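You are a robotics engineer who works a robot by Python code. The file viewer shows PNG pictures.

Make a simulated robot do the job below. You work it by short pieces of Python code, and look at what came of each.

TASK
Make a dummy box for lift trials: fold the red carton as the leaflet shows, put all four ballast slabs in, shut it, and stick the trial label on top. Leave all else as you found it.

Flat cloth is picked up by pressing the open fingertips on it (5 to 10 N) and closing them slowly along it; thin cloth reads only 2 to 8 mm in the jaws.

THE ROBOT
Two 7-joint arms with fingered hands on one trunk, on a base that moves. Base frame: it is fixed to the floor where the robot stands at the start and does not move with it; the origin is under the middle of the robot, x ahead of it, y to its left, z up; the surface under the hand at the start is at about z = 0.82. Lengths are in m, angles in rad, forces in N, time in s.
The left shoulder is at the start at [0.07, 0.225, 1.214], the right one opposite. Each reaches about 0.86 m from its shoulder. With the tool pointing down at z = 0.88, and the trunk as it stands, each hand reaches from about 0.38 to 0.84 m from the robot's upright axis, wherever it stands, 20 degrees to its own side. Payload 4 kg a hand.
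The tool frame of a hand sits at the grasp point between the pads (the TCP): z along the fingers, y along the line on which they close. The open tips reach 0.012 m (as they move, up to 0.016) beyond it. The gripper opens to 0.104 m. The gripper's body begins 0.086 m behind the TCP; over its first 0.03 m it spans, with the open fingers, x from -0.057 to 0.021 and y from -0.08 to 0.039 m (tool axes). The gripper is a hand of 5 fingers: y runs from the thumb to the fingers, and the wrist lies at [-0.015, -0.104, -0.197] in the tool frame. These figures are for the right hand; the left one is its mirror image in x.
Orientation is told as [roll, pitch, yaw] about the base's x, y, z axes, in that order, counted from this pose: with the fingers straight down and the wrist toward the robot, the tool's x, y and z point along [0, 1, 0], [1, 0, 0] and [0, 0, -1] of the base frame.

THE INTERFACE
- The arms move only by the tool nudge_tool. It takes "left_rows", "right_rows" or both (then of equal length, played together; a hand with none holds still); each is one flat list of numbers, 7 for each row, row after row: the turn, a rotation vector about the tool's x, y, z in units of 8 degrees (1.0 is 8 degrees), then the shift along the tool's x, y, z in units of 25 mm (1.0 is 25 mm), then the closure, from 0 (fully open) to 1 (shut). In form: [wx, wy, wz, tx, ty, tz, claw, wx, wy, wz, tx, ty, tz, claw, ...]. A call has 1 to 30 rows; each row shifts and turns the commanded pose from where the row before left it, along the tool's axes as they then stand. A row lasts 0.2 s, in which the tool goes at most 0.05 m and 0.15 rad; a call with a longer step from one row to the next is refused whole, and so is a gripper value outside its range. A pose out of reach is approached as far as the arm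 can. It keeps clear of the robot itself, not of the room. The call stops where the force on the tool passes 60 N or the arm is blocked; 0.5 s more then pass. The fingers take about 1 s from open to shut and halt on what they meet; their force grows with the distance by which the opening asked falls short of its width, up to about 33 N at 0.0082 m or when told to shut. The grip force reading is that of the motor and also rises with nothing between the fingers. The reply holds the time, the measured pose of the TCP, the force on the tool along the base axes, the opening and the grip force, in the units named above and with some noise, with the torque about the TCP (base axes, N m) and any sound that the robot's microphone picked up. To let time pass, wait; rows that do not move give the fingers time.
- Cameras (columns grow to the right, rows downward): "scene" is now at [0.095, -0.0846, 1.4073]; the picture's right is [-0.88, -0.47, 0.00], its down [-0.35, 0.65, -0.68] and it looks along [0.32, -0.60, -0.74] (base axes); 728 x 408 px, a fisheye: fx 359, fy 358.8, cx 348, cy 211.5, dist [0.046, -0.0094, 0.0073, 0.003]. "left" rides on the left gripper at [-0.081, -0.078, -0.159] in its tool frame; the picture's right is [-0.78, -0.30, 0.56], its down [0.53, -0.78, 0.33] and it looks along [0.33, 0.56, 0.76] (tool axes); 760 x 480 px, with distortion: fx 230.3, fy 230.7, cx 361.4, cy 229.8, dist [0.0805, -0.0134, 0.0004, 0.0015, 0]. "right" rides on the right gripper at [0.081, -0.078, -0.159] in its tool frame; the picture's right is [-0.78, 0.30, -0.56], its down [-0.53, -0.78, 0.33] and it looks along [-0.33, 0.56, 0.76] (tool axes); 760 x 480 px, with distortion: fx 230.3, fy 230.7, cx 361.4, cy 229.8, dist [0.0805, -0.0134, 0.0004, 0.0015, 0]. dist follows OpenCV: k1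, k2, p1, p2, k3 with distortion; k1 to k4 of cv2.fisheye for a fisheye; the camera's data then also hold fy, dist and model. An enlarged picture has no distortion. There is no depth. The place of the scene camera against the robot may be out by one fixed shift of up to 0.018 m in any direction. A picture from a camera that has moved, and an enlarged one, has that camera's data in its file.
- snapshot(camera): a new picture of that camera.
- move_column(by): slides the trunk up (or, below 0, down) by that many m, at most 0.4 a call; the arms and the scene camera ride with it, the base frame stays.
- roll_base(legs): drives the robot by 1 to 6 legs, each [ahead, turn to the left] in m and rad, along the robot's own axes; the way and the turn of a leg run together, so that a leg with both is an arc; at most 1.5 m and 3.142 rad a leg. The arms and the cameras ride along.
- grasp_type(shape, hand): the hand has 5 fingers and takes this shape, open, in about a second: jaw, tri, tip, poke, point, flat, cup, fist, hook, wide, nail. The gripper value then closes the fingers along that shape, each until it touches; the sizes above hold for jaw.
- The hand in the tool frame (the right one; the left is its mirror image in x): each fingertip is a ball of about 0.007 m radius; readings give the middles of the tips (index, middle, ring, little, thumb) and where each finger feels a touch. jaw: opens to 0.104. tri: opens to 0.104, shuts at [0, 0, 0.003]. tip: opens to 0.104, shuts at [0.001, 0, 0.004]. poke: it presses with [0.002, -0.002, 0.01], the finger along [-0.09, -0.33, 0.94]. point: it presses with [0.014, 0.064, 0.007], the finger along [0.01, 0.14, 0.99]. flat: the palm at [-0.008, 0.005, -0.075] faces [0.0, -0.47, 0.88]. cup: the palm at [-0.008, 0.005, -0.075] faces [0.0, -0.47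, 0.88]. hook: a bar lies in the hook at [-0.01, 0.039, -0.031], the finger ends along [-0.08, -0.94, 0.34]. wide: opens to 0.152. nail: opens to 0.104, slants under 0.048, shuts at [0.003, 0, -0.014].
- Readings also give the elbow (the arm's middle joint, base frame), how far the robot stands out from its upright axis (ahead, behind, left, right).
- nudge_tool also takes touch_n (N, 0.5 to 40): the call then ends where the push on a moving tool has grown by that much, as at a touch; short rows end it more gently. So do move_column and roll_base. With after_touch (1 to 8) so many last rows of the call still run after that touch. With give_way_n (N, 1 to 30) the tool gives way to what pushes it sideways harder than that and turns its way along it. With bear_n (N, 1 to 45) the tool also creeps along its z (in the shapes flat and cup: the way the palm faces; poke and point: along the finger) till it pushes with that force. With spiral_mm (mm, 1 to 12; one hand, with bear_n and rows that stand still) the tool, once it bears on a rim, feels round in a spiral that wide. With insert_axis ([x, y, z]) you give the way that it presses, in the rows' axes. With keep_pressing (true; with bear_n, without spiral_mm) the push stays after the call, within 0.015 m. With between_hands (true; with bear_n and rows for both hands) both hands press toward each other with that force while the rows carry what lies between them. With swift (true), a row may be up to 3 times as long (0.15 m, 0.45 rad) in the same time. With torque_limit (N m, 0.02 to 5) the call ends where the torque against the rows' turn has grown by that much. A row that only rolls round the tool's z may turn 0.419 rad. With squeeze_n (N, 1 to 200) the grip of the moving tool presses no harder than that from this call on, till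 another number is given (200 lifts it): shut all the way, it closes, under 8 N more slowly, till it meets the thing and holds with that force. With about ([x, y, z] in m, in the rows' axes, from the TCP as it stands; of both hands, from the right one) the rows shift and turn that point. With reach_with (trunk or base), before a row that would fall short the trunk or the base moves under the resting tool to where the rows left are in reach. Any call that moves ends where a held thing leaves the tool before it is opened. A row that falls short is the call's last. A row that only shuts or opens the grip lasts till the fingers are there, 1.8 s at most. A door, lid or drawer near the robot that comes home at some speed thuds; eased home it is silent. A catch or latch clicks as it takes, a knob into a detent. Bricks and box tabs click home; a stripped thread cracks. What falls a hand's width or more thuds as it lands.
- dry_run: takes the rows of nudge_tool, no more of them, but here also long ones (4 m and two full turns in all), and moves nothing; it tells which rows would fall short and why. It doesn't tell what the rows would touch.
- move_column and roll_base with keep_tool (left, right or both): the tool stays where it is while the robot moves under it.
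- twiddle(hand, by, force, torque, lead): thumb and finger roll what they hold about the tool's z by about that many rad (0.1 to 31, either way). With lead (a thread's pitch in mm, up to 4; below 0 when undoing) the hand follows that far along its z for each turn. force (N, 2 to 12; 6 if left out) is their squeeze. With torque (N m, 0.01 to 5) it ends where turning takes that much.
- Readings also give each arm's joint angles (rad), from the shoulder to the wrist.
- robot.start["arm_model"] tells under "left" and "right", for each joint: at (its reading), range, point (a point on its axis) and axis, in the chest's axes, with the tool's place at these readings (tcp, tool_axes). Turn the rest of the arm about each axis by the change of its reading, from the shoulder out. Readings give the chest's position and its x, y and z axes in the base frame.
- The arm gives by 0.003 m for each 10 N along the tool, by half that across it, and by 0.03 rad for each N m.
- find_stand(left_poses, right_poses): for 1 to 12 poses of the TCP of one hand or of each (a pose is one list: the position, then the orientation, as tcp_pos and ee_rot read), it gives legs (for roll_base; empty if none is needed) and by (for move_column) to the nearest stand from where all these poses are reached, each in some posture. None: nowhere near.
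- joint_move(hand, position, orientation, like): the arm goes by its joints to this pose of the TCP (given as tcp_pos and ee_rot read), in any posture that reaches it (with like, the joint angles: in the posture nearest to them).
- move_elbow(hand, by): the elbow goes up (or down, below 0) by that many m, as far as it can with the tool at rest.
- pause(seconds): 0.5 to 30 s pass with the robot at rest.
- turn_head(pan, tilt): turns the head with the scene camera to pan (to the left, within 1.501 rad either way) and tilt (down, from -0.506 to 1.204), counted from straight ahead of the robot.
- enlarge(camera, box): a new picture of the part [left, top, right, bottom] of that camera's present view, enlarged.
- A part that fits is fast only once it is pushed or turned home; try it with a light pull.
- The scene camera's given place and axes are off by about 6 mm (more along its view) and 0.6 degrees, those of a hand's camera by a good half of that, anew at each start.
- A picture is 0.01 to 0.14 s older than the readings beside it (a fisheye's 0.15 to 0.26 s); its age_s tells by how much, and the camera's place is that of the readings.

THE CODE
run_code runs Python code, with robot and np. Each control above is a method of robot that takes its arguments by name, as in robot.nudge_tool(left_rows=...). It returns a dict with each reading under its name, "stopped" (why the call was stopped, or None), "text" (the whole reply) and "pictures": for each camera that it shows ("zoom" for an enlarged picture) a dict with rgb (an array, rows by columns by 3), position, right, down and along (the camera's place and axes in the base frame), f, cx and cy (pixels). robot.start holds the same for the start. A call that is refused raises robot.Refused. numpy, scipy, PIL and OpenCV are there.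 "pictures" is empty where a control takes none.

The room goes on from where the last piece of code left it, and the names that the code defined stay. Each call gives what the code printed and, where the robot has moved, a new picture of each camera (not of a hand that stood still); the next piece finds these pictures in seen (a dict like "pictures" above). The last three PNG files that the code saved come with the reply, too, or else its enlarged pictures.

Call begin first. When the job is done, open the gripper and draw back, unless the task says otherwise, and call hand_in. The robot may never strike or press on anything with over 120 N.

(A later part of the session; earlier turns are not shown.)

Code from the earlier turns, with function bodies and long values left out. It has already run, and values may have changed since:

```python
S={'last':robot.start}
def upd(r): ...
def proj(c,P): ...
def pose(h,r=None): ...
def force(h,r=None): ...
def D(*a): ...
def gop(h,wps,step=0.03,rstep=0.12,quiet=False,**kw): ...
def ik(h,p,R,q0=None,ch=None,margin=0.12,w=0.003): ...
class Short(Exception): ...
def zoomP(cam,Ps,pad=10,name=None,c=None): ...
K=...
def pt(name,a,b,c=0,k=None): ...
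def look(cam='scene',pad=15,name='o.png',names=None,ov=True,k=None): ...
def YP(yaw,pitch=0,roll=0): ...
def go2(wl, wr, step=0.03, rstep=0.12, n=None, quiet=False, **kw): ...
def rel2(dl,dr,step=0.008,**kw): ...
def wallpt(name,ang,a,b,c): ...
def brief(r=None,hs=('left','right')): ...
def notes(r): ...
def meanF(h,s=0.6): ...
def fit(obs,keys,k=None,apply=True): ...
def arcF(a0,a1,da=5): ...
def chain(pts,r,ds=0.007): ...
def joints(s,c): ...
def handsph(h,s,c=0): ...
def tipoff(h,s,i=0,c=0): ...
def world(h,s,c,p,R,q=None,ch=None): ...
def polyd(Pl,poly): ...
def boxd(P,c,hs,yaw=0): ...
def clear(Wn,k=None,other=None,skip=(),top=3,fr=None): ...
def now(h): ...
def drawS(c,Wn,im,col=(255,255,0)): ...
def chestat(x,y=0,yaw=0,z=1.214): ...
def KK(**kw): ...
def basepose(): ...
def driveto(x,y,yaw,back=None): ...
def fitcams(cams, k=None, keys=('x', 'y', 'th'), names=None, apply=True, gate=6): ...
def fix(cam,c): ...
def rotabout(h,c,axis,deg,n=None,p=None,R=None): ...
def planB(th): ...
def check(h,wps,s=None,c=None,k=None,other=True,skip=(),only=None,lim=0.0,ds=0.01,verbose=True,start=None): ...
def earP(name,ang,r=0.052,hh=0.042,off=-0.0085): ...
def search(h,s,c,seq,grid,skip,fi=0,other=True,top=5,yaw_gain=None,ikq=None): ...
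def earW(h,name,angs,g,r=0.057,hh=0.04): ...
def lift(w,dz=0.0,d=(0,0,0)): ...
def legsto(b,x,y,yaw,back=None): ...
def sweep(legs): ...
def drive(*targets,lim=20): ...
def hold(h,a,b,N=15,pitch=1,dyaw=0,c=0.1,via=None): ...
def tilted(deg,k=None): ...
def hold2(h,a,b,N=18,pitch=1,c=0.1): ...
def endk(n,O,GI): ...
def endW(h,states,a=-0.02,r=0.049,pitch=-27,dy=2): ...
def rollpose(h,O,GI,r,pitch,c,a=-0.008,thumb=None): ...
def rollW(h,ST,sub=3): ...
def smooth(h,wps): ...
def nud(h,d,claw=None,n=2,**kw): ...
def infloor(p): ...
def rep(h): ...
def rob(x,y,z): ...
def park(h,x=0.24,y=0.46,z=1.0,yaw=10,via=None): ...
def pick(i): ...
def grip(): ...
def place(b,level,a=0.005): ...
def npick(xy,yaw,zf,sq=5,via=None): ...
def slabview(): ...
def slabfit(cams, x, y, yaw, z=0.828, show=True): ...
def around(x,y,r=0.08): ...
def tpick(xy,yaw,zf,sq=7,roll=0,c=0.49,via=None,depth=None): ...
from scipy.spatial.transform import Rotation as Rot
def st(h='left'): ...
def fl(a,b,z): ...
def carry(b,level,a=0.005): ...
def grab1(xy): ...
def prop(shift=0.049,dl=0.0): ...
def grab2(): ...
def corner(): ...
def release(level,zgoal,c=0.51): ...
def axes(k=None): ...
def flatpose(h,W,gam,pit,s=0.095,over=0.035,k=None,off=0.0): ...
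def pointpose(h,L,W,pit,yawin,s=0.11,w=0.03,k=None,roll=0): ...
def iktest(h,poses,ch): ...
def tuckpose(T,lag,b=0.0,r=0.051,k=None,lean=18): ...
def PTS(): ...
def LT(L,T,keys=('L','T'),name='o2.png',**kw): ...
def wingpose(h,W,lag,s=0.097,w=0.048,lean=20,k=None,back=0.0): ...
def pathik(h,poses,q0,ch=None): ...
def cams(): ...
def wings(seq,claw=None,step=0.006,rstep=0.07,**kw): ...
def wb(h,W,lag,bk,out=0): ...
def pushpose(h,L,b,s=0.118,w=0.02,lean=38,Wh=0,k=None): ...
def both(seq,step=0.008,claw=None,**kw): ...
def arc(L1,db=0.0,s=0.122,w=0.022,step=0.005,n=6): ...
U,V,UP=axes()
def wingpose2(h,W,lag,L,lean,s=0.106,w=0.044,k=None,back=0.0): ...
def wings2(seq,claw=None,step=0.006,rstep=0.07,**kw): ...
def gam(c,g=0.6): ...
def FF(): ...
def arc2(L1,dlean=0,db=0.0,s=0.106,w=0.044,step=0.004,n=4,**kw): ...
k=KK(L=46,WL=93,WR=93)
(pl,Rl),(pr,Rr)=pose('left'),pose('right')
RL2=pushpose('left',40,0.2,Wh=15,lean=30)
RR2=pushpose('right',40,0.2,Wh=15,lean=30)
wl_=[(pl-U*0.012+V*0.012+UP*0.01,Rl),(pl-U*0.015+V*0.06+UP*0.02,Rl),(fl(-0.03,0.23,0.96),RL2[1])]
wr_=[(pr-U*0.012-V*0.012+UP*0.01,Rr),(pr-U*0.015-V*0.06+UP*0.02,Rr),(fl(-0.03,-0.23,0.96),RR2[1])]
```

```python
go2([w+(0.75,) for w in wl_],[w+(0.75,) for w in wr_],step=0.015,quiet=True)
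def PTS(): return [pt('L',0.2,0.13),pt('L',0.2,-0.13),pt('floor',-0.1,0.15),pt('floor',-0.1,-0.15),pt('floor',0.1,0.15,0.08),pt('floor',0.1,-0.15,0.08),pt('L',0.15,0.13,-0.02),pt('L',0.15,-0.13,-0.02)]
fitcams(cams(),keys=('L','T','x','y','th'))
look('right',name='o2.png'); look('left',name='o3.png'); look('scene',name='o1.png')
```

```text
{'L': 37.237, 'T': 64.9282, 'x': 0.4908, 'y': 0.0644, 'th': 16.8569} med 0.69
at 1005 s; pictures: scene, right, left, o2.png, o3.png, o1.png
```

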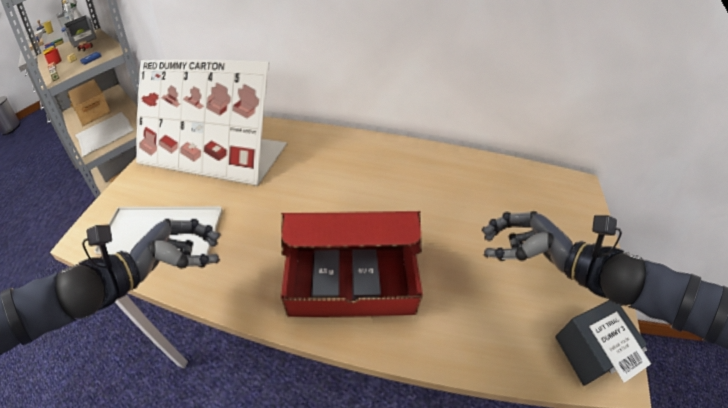

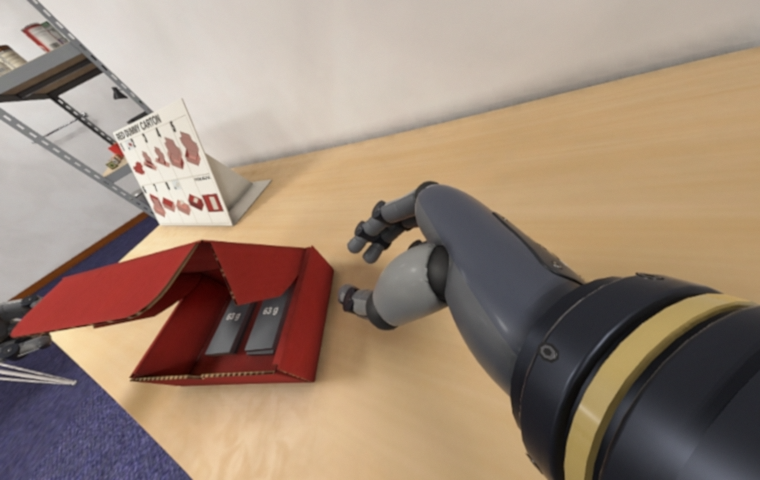

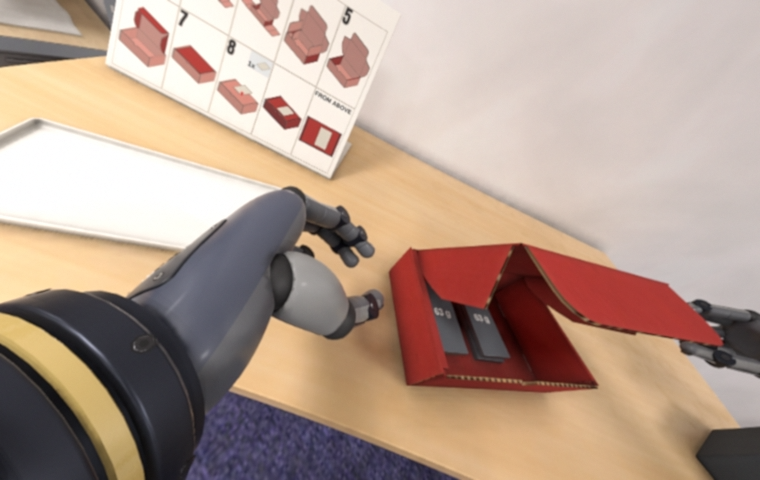

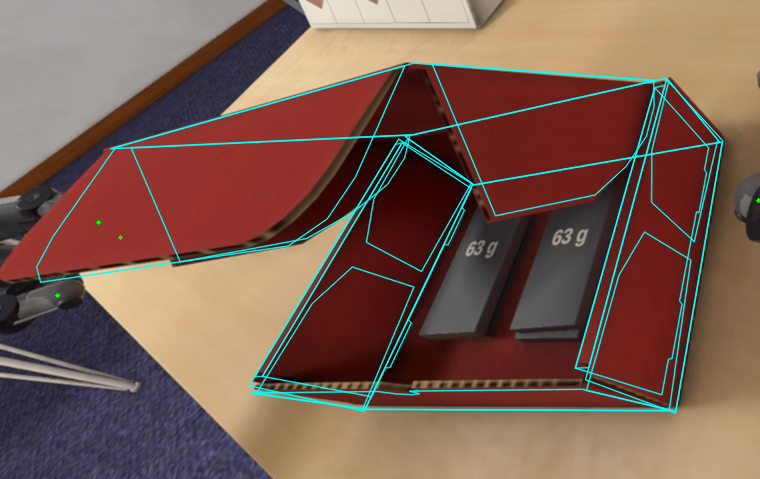

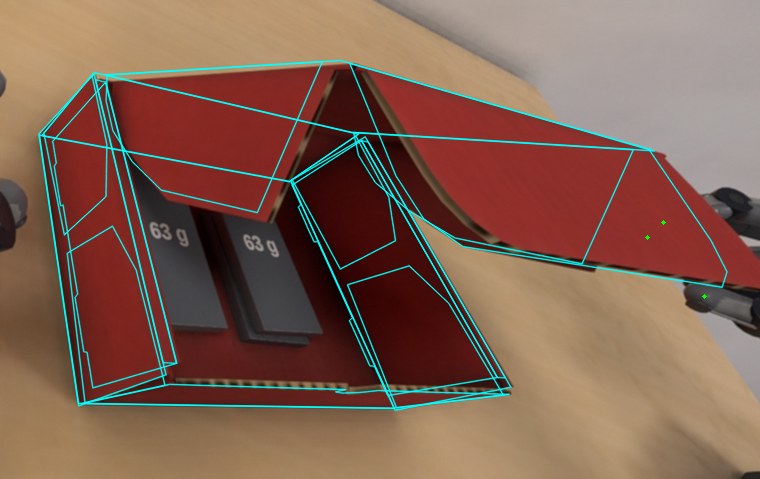

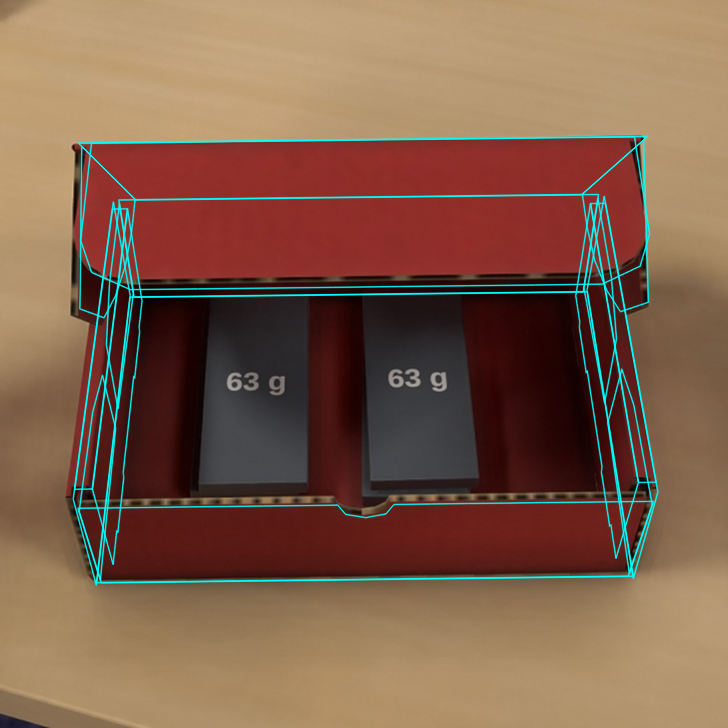

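```python
K.update(L=37.5,T=58,y=0.066,F=88,B=87.5)
fitcams(cams(),keys=('L','x','y','th'))
U,V,UP=axes()
def Bpose(L,T,t=0.038,s=0.115,b=0.015,gt=0.0,gf=0.0,lean=8,k=None):
    kk=dict(k or K); kk['L']=L; kk['T']=T
    Pt=pt('T',t,b,-(0.00125+0.008+gt),kk); Pf=pt('L',s,b,-(0.00125+0.007+gf),kk)
    d=Pf-Pt; sep=np.linalg.norm(d); y=d/sep
    c=(0.119-sep)/0.104
    x=V.copy(); R=np.column_stack([x,y,np.cross(x,y)])@Rot.from_rotvec([0,np.radians(lean),0]).as_matrix()
    return (Pt+Pf)/2-R@np.array([0,-0.0005,0.0037]),R,float(np.clip(c,0,1))
RA=YP(K['th']-90-3.5,0,0)
def Apose(gap,z=0.853,b=0.062,c=0.2):
    P=pt('B',z-0.8212,b-0.049,-(0.00125+0.007+gap))   # index ball centre
    return P-RA@np.array([-0.008,0.049,0.0035]),RA
pa,_=Apose(0.002)
wA=[(fl(0.03,0.25,0.97),YP(K['th']-85,-10,0)),(fl(0.115,0.20,0.92),RA),(pa+U*0.015+UP*0.03+V*0.02,RA),(pa+U*0.008,RA),(pa,RA)]
print(check('left',wA,s='tri',c=0.2,lim=1))
qa=ik('left',pa,RA)[0]; WA=world('left','tri',0.2,pa,RA,qa); print(qa,clear(WA,K,top=6))
q=np.array(S['last']['right_joint angles'])
for L,T,gt,gf in [(38,58,0.02,0.02),(38,58,0.005,0.0),(50,58,0.002,0),(55,70,0,0),(58,85,0,0),(60,103,0,0),(66,103,0,0),(72,101,0,0),(75,100,0,0)]:
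    p,R,c=Bpose(L,T,gt=gt,gf=gf)
    q,e1,e2=ik('right',p,R,q0=q); kk=KK(L=L,T=T,WL=90,WR=90)
    print(L,T,round(c,2),round(e1*1000,1),q.round(2),'edge',infloor(pt('T',0.062,0,0,kk)),clear(world('right','tri',c,p,R,q),kk,other=WA,top=4))
print('front top',infloor(pt('F',-0.069,0.03,0)))
```

```text
{'L': 36.0252, 'x': 0.4906, 'y': 0.0643, 'th': 16.8075} med 0.75
check left ik -0.0 [(-1.1, 'index', 'B'), (-0.9, 'index', 'L'), (10.8, 'thumb', 'EBL'), (11.9, 'thumb', 'WL')]
False
[ 1.3792  0.3258 -1.7662  0.9398 -0.9163  0.9745  1.8539] [(-1.1, 'index', 'B'), (-0.9, 'index', 'L'), (10.8, 'thumb', 'EBL'), (11.9, 'thumb', 'WL'), (12.9, 'thumb', 'OL'), (16.7, 'thumb', 'GL')]
38 58 0.26 0.1 [ 1.42  0.35 -1.29  1.64  1.28 -1.63  1.29] edge [-0.069   0.      0.1868] [(19.1, 'middleT', 'L'), (21.5, 'thumbT', 'T'), (60.9, 'indexT', 'other'), (78.3, 'little', 'WR')]
38 58 0.42 0.0 [ 1.39  0.35 -1.29  1.62  1.31 -1.63  1.28] edge [-0.069   0.      0.1868] [(-0.7, 'middleT', 'L'), (6.0, 'thumbT', 'T'), (59.5, 'middle', 'other'), (69.7, 'little', 'WR')]
50 58 0.44 0.0 [ 1.34  0.42 -1.36  1.91  1.03 -1.58  1.47] edge [-0.0903  0.      0.1532] [(-0.6, 'middleT', 'L'), (3.0, 'thumbT', 'T'), (68.7, 'middle', 'other'), (69.3, 'little', 'WR')]
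55 70 0.47 0.0 [ 1.3   0.45 -1.45  2.08  0.74 -1.57  1.6 ] edge [-0.0913  0.      0.1264] [(-0.4, 'middleT', 'L'), (0.8, 'thumbT', 'T'), (67.8, 'little', 'WR'), (70.5, 'thumbT', 'F')]
58 85 0.51 0.0 [ 1.26  0.45 -1.55  2.17  0.46 -1.6   1.7 ] edge [-0.0831  0.      0.1056] [(-0.2, 'middleT', 'L'), (0.6, 'thumbT', 'T'), (53.6, 'thumbT', 'F'), (66.5, 'little', 'WR')]
60 103 0.58 0.0 [ 1.22  0.44 -1.67  2.22  0.15 -1.64  1.77] edge [-0.0672  0.      0.0906] [(-0.0, 'middleT', 'L'), (0.5, 'thumbT', 'T'), (41.3, 'thumbT', 'F'), (65.2, 'little', 'WR')]
66 103 0.58 0.0 [ 1.18  0.43 -1.77  2.22 -0.04 -1.67  1.82] edge [-0.0687  0.      0.0751] [(-0.0, 'middleT', 'L'), (0.5, 'thumbT', 'T'), (25.0, 'thumbT', 'F'), (65.2, 'little', 'WR')]
72 101 0.57 0.0 [ 1.14  0.41 -1.85  2.21 -0.2  -1.7   1.86] edge [-0.0707  0.      0.0598] [(-0.1, 'middleT', 'L'), (0.6, 'thumbT', 'T'), (9.0, 'thumbT', 'F'), (65.3, 'little', 'WR')]
75 100 0.56 0.0 [ 1.12  0.4  -1.89  2.19 -0.28 -1.71  1.88] edge [-0.0712  0.      0.0521] [(-0.1, 'middleT', 'L'), (0.6, 'thumbT', 'T'), (1.0, 'thumbT', 'F'), (65.4, 'little', 'WR')]
front top [-0.0794  0.03    0.069 ]
at 1005 s; pictures: 1235_zoom.png
```

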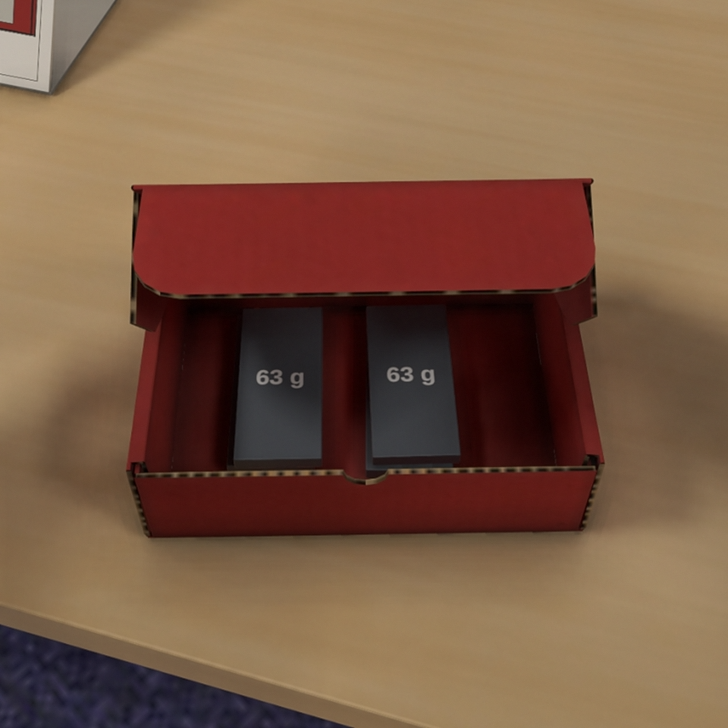

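```python
K['y']=0.0655; K['L']=37
RA=YP(K['th']-87.5,0,0)
pa,_=Apose(0.006,b=0.052,z=0.858)
wA=[(fl(0.03,0.25,0.97),YP(K['th']-85,-10,0)),(fl(0.12,0.20,0.93),RA),(pa+U*0.025+UP*0.025+V*0.03,RA),(pa+U*0.012,RA),(pa,RA)]
ok=check('left',wA,s='tri',c=0.2,lim=0.5)
qa=ik('left',pa,RA)[0]; WA=world('left','tri',0.2,pa,RA,qa); print(qa,clear(WA,K,top=8))
print(type(WA),[type(x) for x in WA], set(WA[2]) if len(WA)>2 else None)
```

```text
check left ik -0.0 [(2.8, 'index', 'B'), (2.8, 'index', 'L'), (6.2, 'thumb', 'WL'), (7.7, 'thumb', 'EBL')]
[ 1.4051  0.3492 -1.8001  1.0245 -0.9435  0.8732  2.0032] [(2.8, 'index', 'B'), (2.8, 'index', 'L'), (6.2, 'thumb', 'WL'), (7.7, 'thumb', 'EBL'), (10.0, 'thumb', 'OL'), (11.9, 'thumb', 'IL'), (12.0, 'thumb', 'GL'), (15.0, 'cam', 'T')]
<class 'tuple'> [<class 'numpy.ndarray'>, <class 'numpy.ndarray'>] None
at 1005 s; pictures: none, as the robot has not moved
```

```python
gop('left',[(p,R,0.2) for p,R in wA[:3]],step=0.025)
gop('left',[(p,R,0.2) for p,R in wA[3:]],step=0.006,touch_n=3)
p,R,c=Bpose(37,58,gt=0.025,gf=0.025)
wB=[(fl(-0.05,-0.2,1.06),YP(K['th']+20,-10,20)),(p+UP*0.035-V*0.10,R),(p+UP*0.02-V*0.01,R),(p,R)]
assert check('right',wB,s='tri',c=c,lim=10)
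gop('right',[(p_,R_,c) for p_,R_ in wB],step=0.025)
look('right',name='o2.png'); look('left',name='o3.png'); look('scene',name='o1.png')
```

```text
left [0.5851 0.1787 0.8857] rpy [ -0.2  -0.3 -71. ] F [-0.2  0.5  0.3] w 0.0831 tri touch None
  left [0.5689 0.1444 0.8609] rpy [  0.   -0.2 -70.5] F [-0.4 -0.1 -0.8] w 0.0831 tri touch None
check right ik -0.0 [(24.0, 'middleT', 'L'), (26.6, 'thumbT', 'T'), (41.5, 'middleT', 'WR'), (52.1, 'indexT', 'other')]
  right [0.4853 0.0808 1.027 ] rpy [ 7.9 26.2 16.8] F [ 0.6 -0.2  0.1] w 0.0823 tri touch None
at 1018 s; pictures: scene, right, left, o2.png, o3.png, o1.png
```

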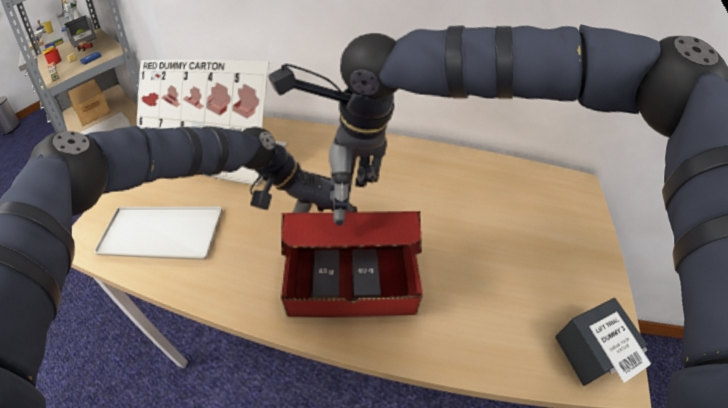

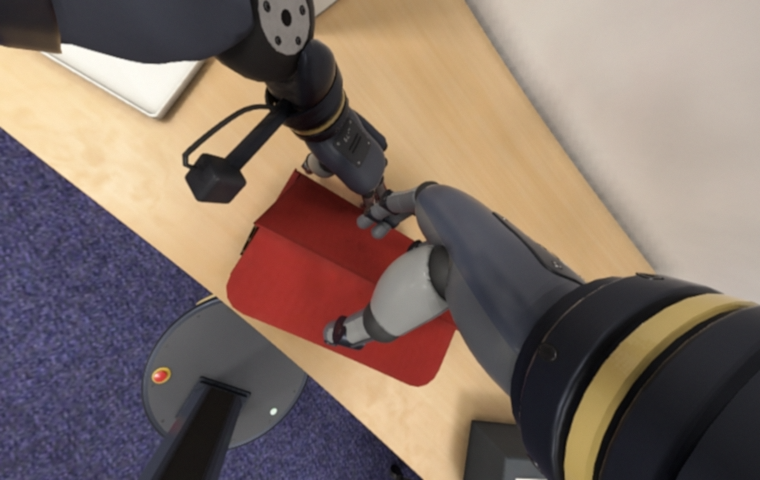

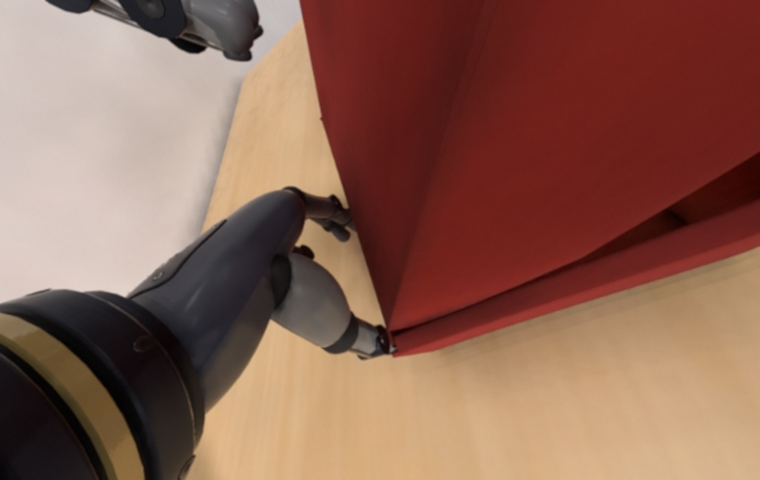

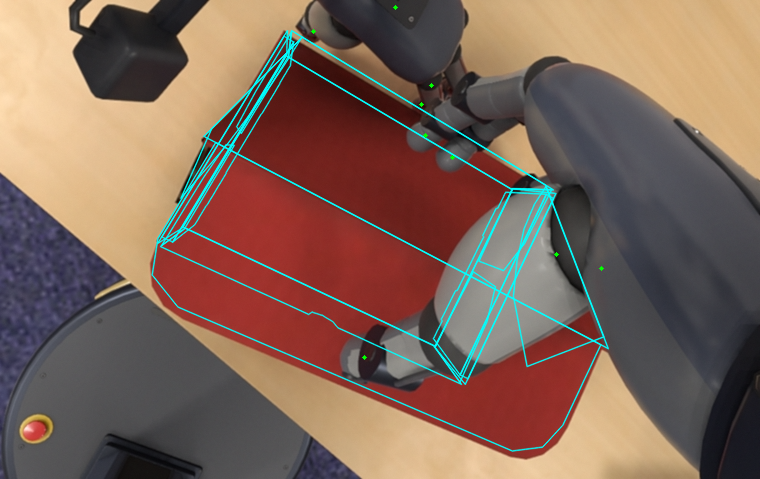

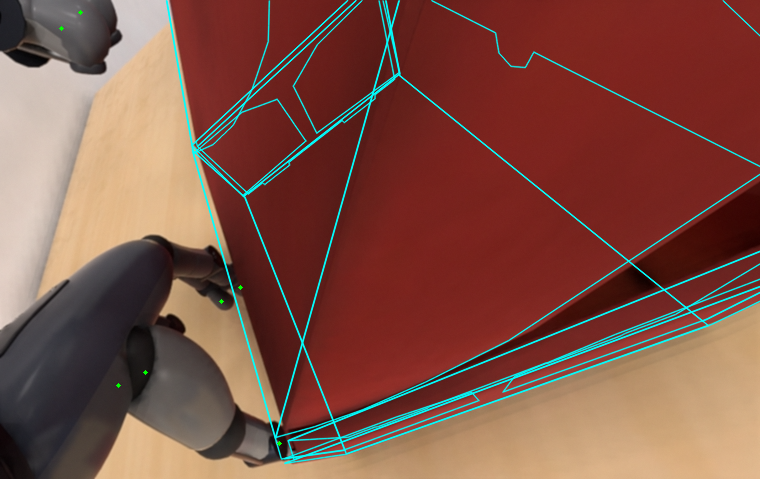

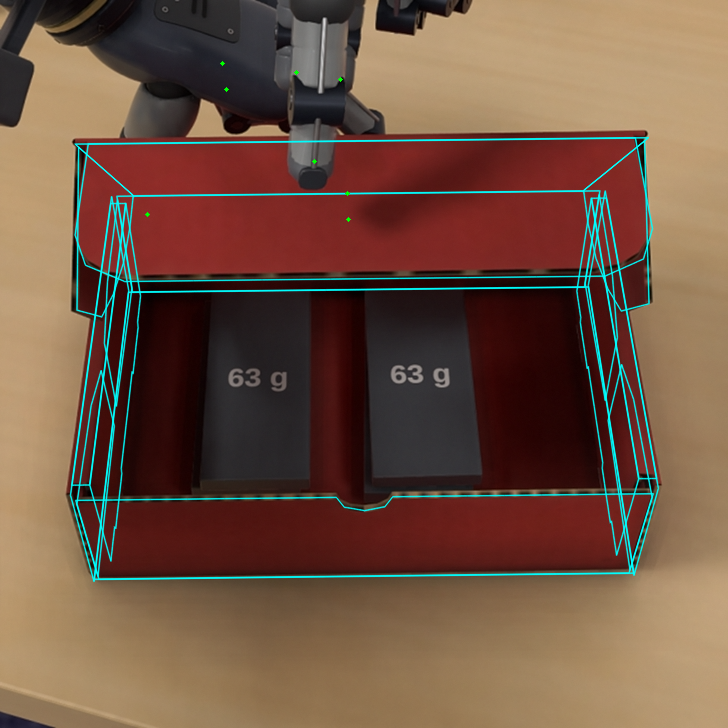

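```python
nud('left',-U*0.003,n=2)
def Bgo(seq,step=0.006,**kw):
    w=[Bpose(*x[:2],gt=x[2],gf=x[3]) for x in seq]
    gop('right',w,step=step,rstep=0.06,quiet=True,**kw)
    upd(robot.pause(seconds=0.5)); M=np.column_stack([U,V,UP])
    print('err',((pose('right')[0]-w[-1][0])@M*1000).round(1),'F',(force('left')@M).round(1),(force('right')@M).round(1),'w',S['last']['right_width'],S['last'].get('right_touch'),S['last']['right_joint angles'])
Bgo([(37,58,0.008,0.008),(38,64,0,0.004),(46,68,0,0.003),(53,72,0,0.0),(56,84,0,0)])
k=KK(L=56,T=84,WL=90,WR=90)
look('right',name='o2.png',k=k); look('left',name='o3.png',k=k); look('scene',name='o1.png',k=k)
```

```text
err [-0.8  0.1 -0.9] F [0.3 0.2 0.6] [-1.6  0.   2.4] w 0.0495 [None, [-0.0119, 0.0307, 0.0123], None, None, [-0.0007, -0.0288, 0.0081]] [1.909, 0.278, -2.152, 2.149, 0.745, -1.182, 2.211]
at 1023 s; pictures: scene, right, left, o2.png, o3.png, o1.png
```

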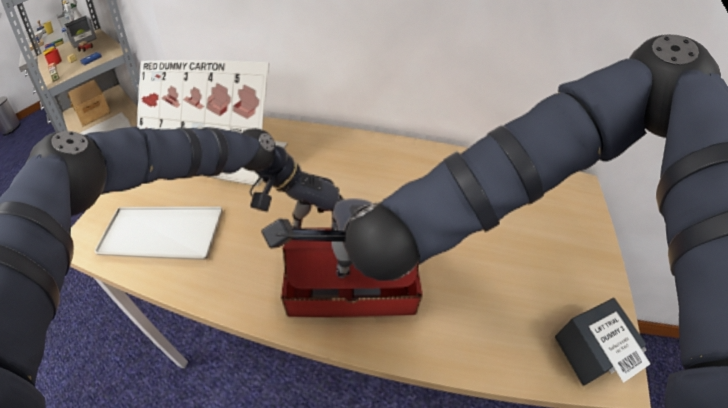

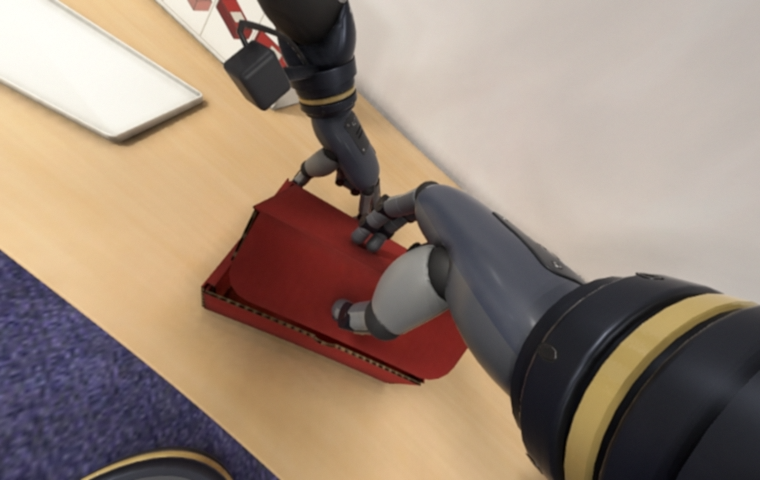

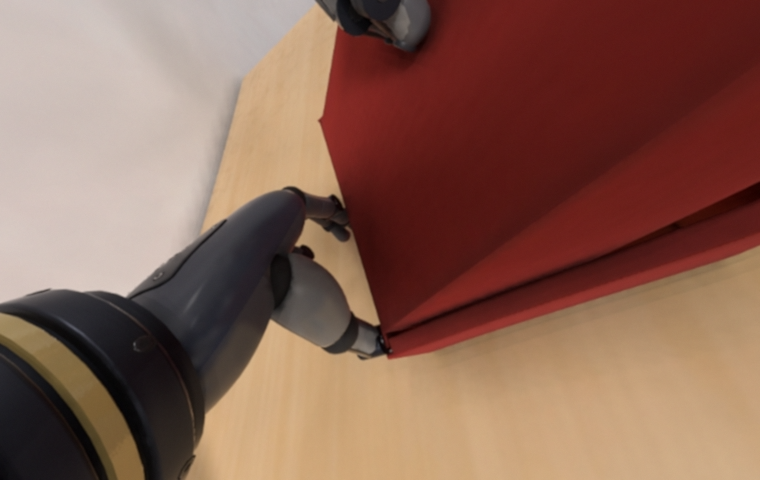

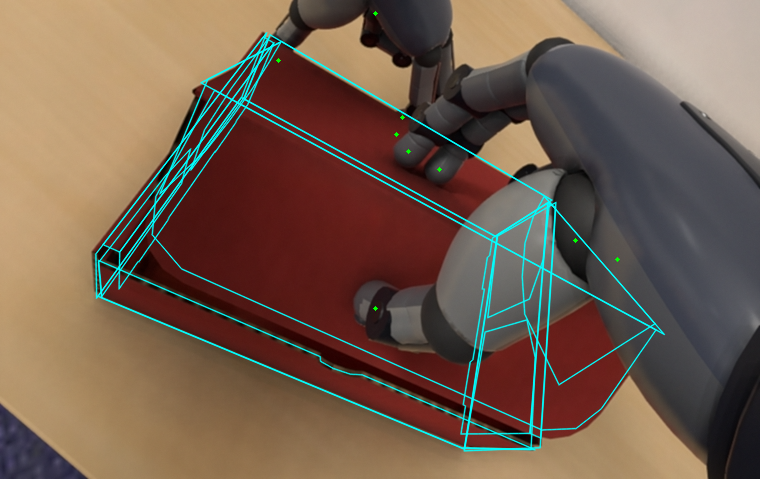

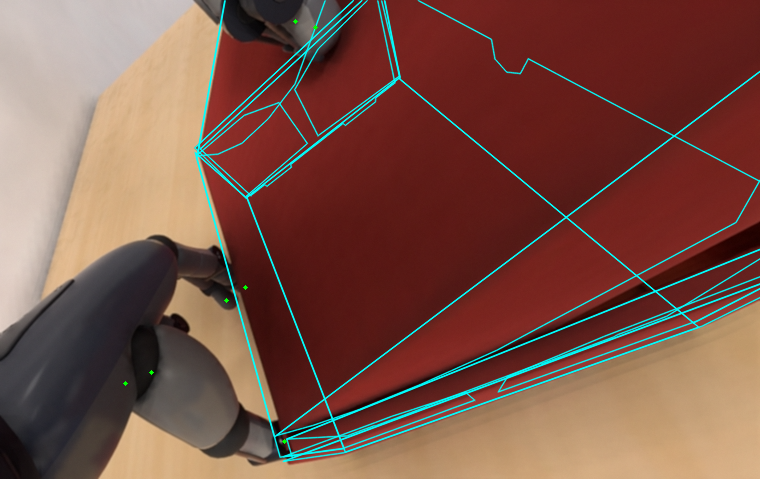

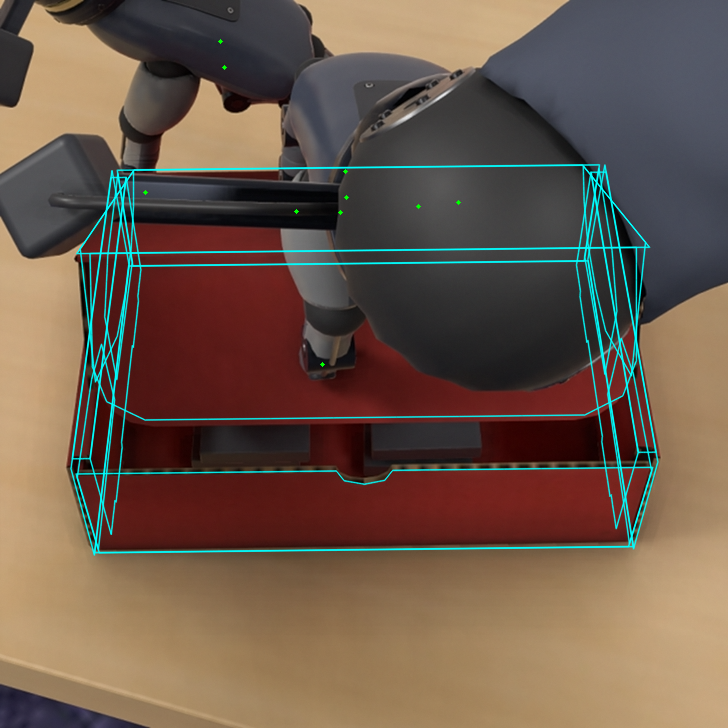

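```python
Bgo([(59,93,0,0),(63,100,0,0)],step=0.004)
k=KK(L=63,T=100,WL=90,WR=90)
print(infloor(pt('T',0.062,0,0,k)))
look('right',name='o2.png',k=k); look('scene',name='o1.png',k=k)
z=zoomP('right',[fl(-0.09,0.12,0.88),fl(-0.04,0.12,0.93),fl(-0.09,0.0,0.88),fl(-0.04,0.0,0.93)],name='z1.png')
```

```text
stopped: stopped in row 6 (right hand): the held thing left the tool; the commanded pose is now the
  right [0.4418 0.0659 0.9483] rpy [  8.2 -21.2  17. ] F [-3.5 -0.   2.9] w 0.0467 tri touch [None, None, None, None, [-0.0012, -0.0279, 0.0067]]
Traceback (most recent call last):
  File "code185", line 1, in <module>
    Bgo([(59,93,0,0),(63,100,0,0)],step=0.004)
    ~~~^^^^^^^^^^^^^^^^^^^^^^^^^^^^^^^^^^^^^^^
  File "code184", line 4, in Bgo
    gop('right',w,step=step,rstep=0.06,quiet=True,**kw)
    ~~~^^^^^^^^^^^^^^^^^^^^^^^^^^^^^^^^^^^^^^^^^^^^^^^^
  File "code10", line 25, in gop
    return play({h:pathrows(h,wps,None,step,rstep)},quiet,**kw)
  File "code13", line 13, in play
    if bad and not allow: raise Short()
                          ^^^^^^^^^^^^^
Short
at 1025 s; pictures: scene, right
```

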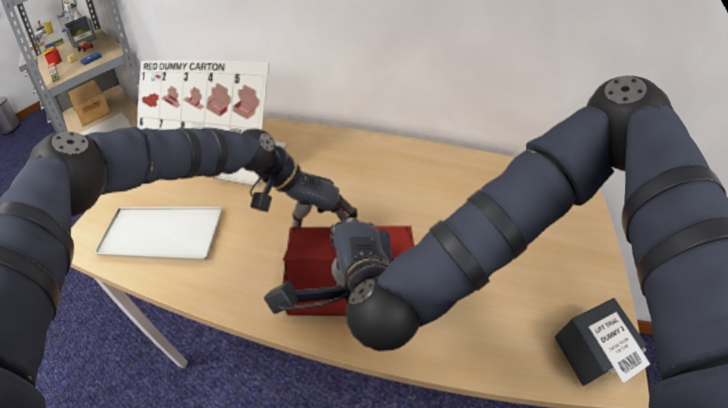

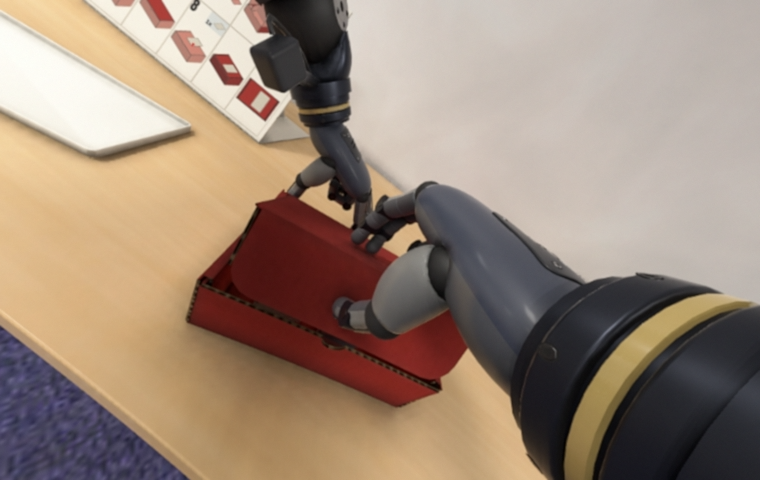

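```python
st('right'); st('left')
k=KK(L=60,T=96,WL=90,WR=90)
print(infloor(pt('T',0.062,0,0,k)))
look('right',name='o2.png',k=k); look('scene',name='o1.png',k=k)
z=zoomP('right',[fl(-0.09,0.12,0.88),fl(-0.04,0.12,0.93),fl(-0.09,0.0,0.88),fl(-0.04,0.0,0.93)],name='z1.png')
```

```text
right [0.4418 0.0659 0.9483] w 0.0467 gf 0.0 F [-3.2, 1.4, 2.9] touch [None, None, None, None, [-0.0012, -0.0279, 0.0067]]
left [0.5663 0.1448 0.8604] w 0.0823 gf 0.1 F [1.2, 0.4, 0.1] touch [[-0.0156, 0.0482, -0.0251], None, None, None, None]
[-0.0742  0.      0.0935]
at 1025 s; pictures: o2.png, o1.png, z1.png
```

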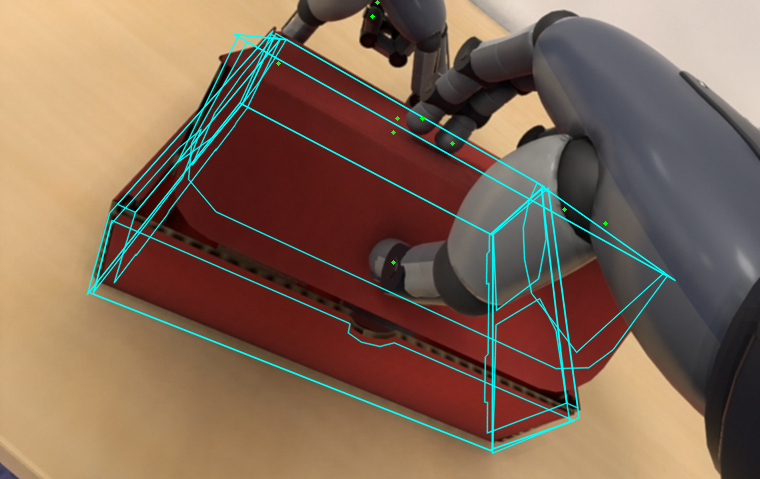

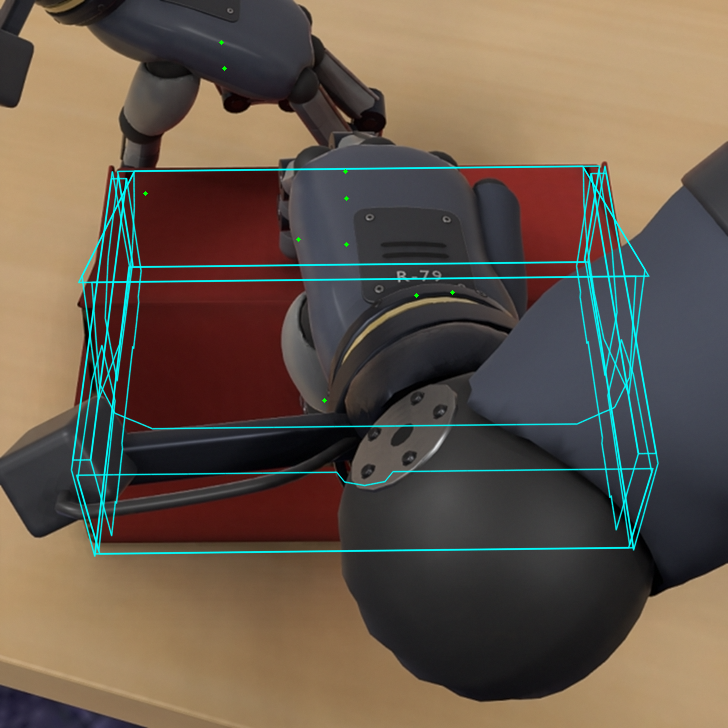

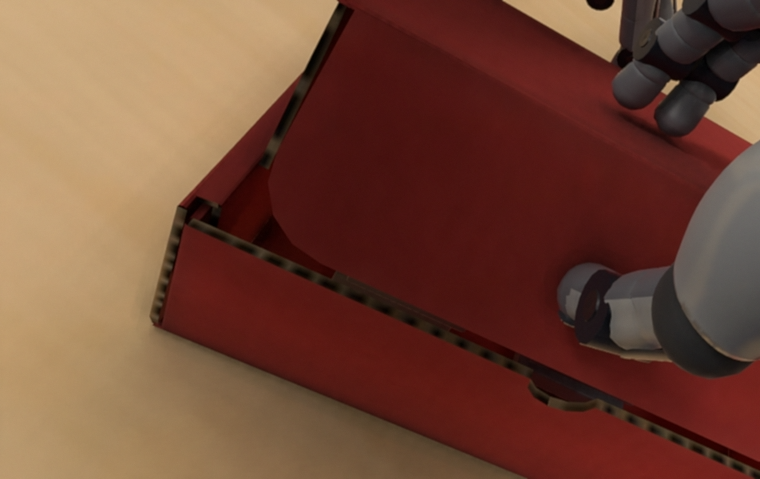

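```python
from scipy.optimize import least_squares
def mfit(obs,keys,k0,extra=None):
    # obs: (cam,panel,(a,b,c),(u,v)) point, or (cam,panel,(a,b,c),(a2,b2,c2),(u,v)) point on line
    def res(x):
        k=dict(k0); k.update(zip(keys,x)); r=[]
        for o in obs:
            if len(o)==4:
                r+=list(np.ravel(proj(o[0],pt(o[1],*o[2],k)))[:2]-np.array(o[3]))
            else:
                A=np.ravel(proj(o[0],pt(o[1],*o[2],k)))[:2]; B=np.ravel(proj(o[0],pt(o[1],*o[3],k)))[:2]; d=(B-A)/np.linalg.norm(B-A); e=np.array(o[4])-A
                r.append(d[0]*e[1]-d[1]*e[0])
        if extra: r+=extra(k)
        return np.array(r)
    s=least_squares(res,[k0[q] for q in keys],x_scale=[0.001 if q in('x','y') else 1 for q in keys],loss='soft_l1',f_scale=3)
    k=dict(k0); k.update(zip(keys,s.x)); print({q:round(k[q],4) for q in keys},s.fun.round(1)); return k
o_=-0.00125
obs=[(z,'F',(-0.069,0.1127,0),(192,222)),(z,'F',(-0.069,0.1,0),(-0.069,0.0,0),(400,313)),(z,'F',(-0.069,-0.02,0),(-0.069,-0.06,0),(700,445)),
     (z,'F',(0,0.1127,o_),(162,326)),(z,'F',(0,0.1,o_),(0,0,o_),(520,476)),
     (z,'T',(0.062,0.08,o_),(0.062,0,o_),(335,272)),(z,'T',(0.062,0.08,o_),(0.062,0,o_),(520,358)),(z,'T',(0.062,0.0,o_),(0.062,-0.05,o_),(755,450)),
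     (z,'T',(0.042,0.1,o_),(268,180)),(z,'L',(0.15,0.1048,o_),(341,3))]
pR,RR=pose('right'); tc=pR+RR@np.array([-0.0012,-0.0279,0.0067])
def ex(k):
    o=pt('T',0,0,o_,k); n=pt('T',0,0,1+o_,k)-o
    return [float((tc-o)@n)*2000]
k1=mfit(obs,['x','y','th','L','T','F'],KK(L=64,T=94,WL=90,WR=90),ex)
for kk in (k1,):
    e=pt('T',0.062,0,o_,kk); w=pt('F',-0.069,0.0,0.00125,kk)
    print('edge minus wall inner top (mm): a',(e-w)@U*1000,'z',(e-w)[2]*1000)
print(infloor(tc))
```

```text
{'x': np.float64(0.4967), 'y': np.float64(0.067), 'th': np.float64(16.9415), 'L': np.float64(66.1097), 'T': np.float64(87.491), 'F': np.float64(87.1013)} [ -1.2  -0.4  -0.1   0.6  -1.    5.5   1.9  -3.2   0.9  -9.7   6.1 -15.5  -0.2   0.1 -12.6]
edge minus wall inner top (mm): a -6.1964169156202535 z 12.457359095908615
[-0.0701  0.0141  0.1109]
at 1025 s; pictures: none, as the robot has not moved
```

```python
K.update(x=k1['x'],y=k1['y'],th=k1['th'],F=87.1,L=66,T=87.5,WL=90,WR=90)
U,V,UP=axes()
o=pt('T',0,0,0); tt=float((tc-o)@(pt('T',1,0,0)-o)); print('t',tt)
def thumbpt(L,T): return pt('T',tt,0,-0.012,KK(L=L,T=T))
d=thumbpt(65,101)-thumbpt(66,87.5); print(d@np.column_stack([U,V,UP]), infloor(pt('T',0.062,0,0,KK(L=65,T=101))))
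try: nud('right',d,n=5)
except Short: print('short')
st('right'); st('left')
z=zoomP('right',[fl(-0.09,0.12,0.88),fl(-0.04,0.12,0.93),fl(-0.09,0.0,0.88),fl(-0.04,0.0,0.93)],name='z1.png')
zr=zoomP('right',[fl(-0.09,-0.12,0.88),fl(-0.04,-0.12,0.93),fl(-0.09,0.0,0.88),fl(-0.04,0.0,0.93)],name='z2.png')
zl=zoomP('left',[fl(-0.09,0.13,0.88),fl(-0.04,0.12,0.96),fl(-0.09,0.05,0.88),fl(0.0,0.1,0.93)],name='z3.png')
```

```text
t 0.03216748334221429
[ 0.0066 -0.     -0.0028] [-0.0707  0.      0.0783]
right [0.4482 0.0694 0.9448] w 0.046 gf 0.1 F [-3.8, -0.1, 1.4] touch [None, None, None, None, [-0.0009, -0.0256, 0.0064]]
left [0.5653 0.1438 0.8611] w 0.083 gf 0.1 F [2.2, -0.1, -1.2] touch [[-0.0162, 0.0484, -0.0239], None, None, None, None]
at 1027 s; pictures: scene, right, z1.png, z2.png, z3.png
```

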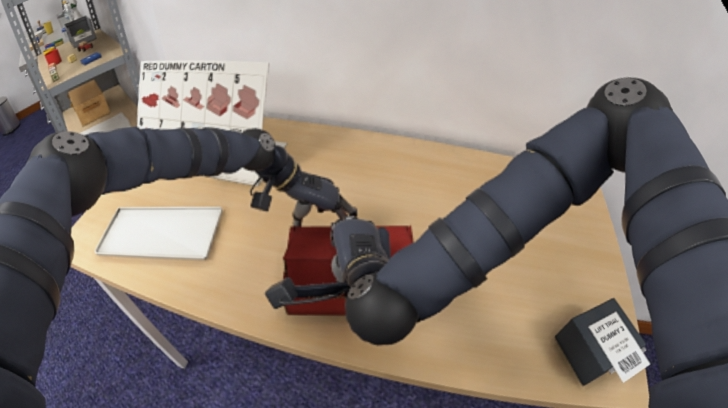

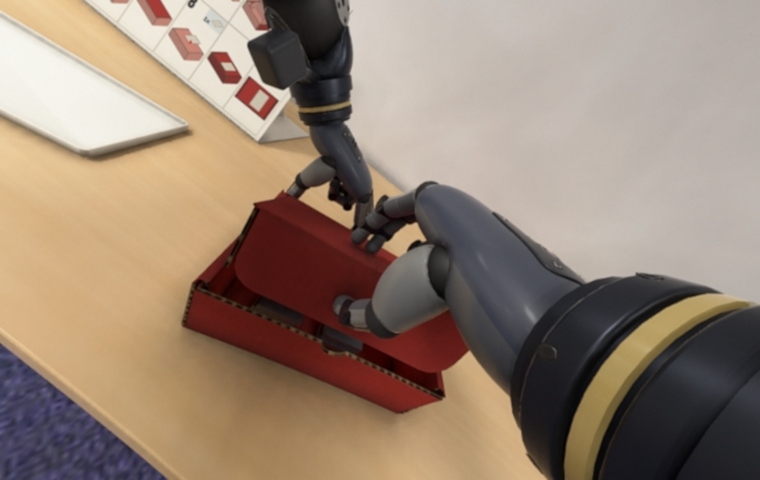

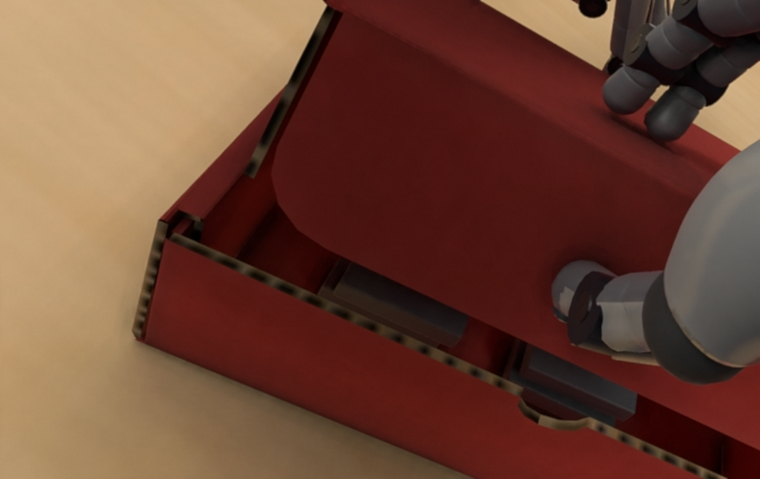

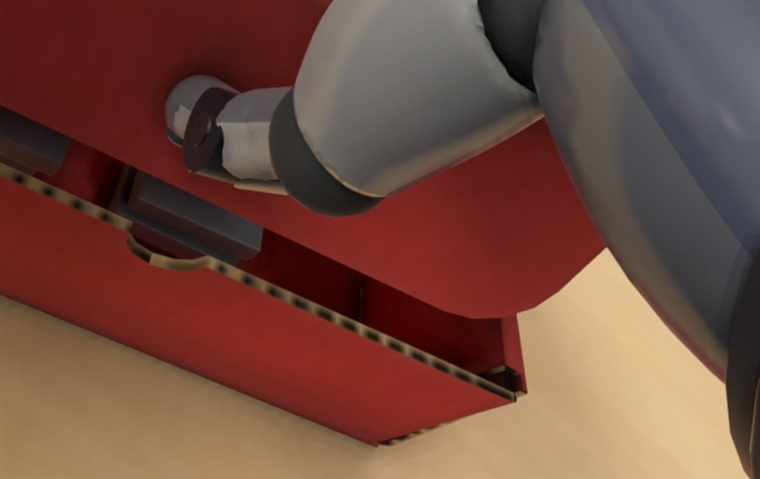

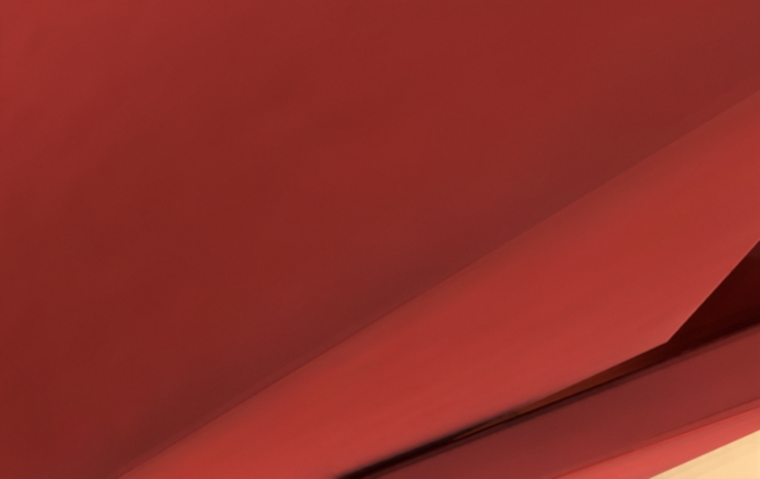

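```python
d=thumbpt(73,99.5)-thumbpt(65,101); print(d@np.column_stack([U,V,UP]))
try: nud('right',d,n=7,touch_n=6)
except Short: print('short')
print(S['last']['stopped']); st('right'); st('left')
z=zoomP('right',[fl(-0.09,0.12,0.87),fl(-0.04,0.12,0.92),fl(-0.09,0.0,0.87),fl(-0.04,0.0,0.92)],name='z1.png')
zr=zoomP('right',[fl(-0.09,-0.12,0.87),fl(-0.04,-0.12,0.92),fl(-0.09,0.0,0.87),fl(-0.04,0.0,0.92)],name='z2.png')
```

```text
[-0.0051  0.     -0.0214]
None
right [0.4434 0.0679 0.9241] w 0.0465 gf 0.0 F [-4.1, 1.5, 4.7] touch [None, [-0.0129, 0.0285, 0.0112], None, None, [-0.0012, -0.0273, 0.0055]]
left [0.5654 0.1441 0.861 ] w 0.0822 gf 0.0 F [2.8, -0.9, -0.7] touch [[-0.0167, 0.0479, -0.0231], None, None, None, None]
at 1029 s; pictures: scene, right, z1.png, z2.png
```

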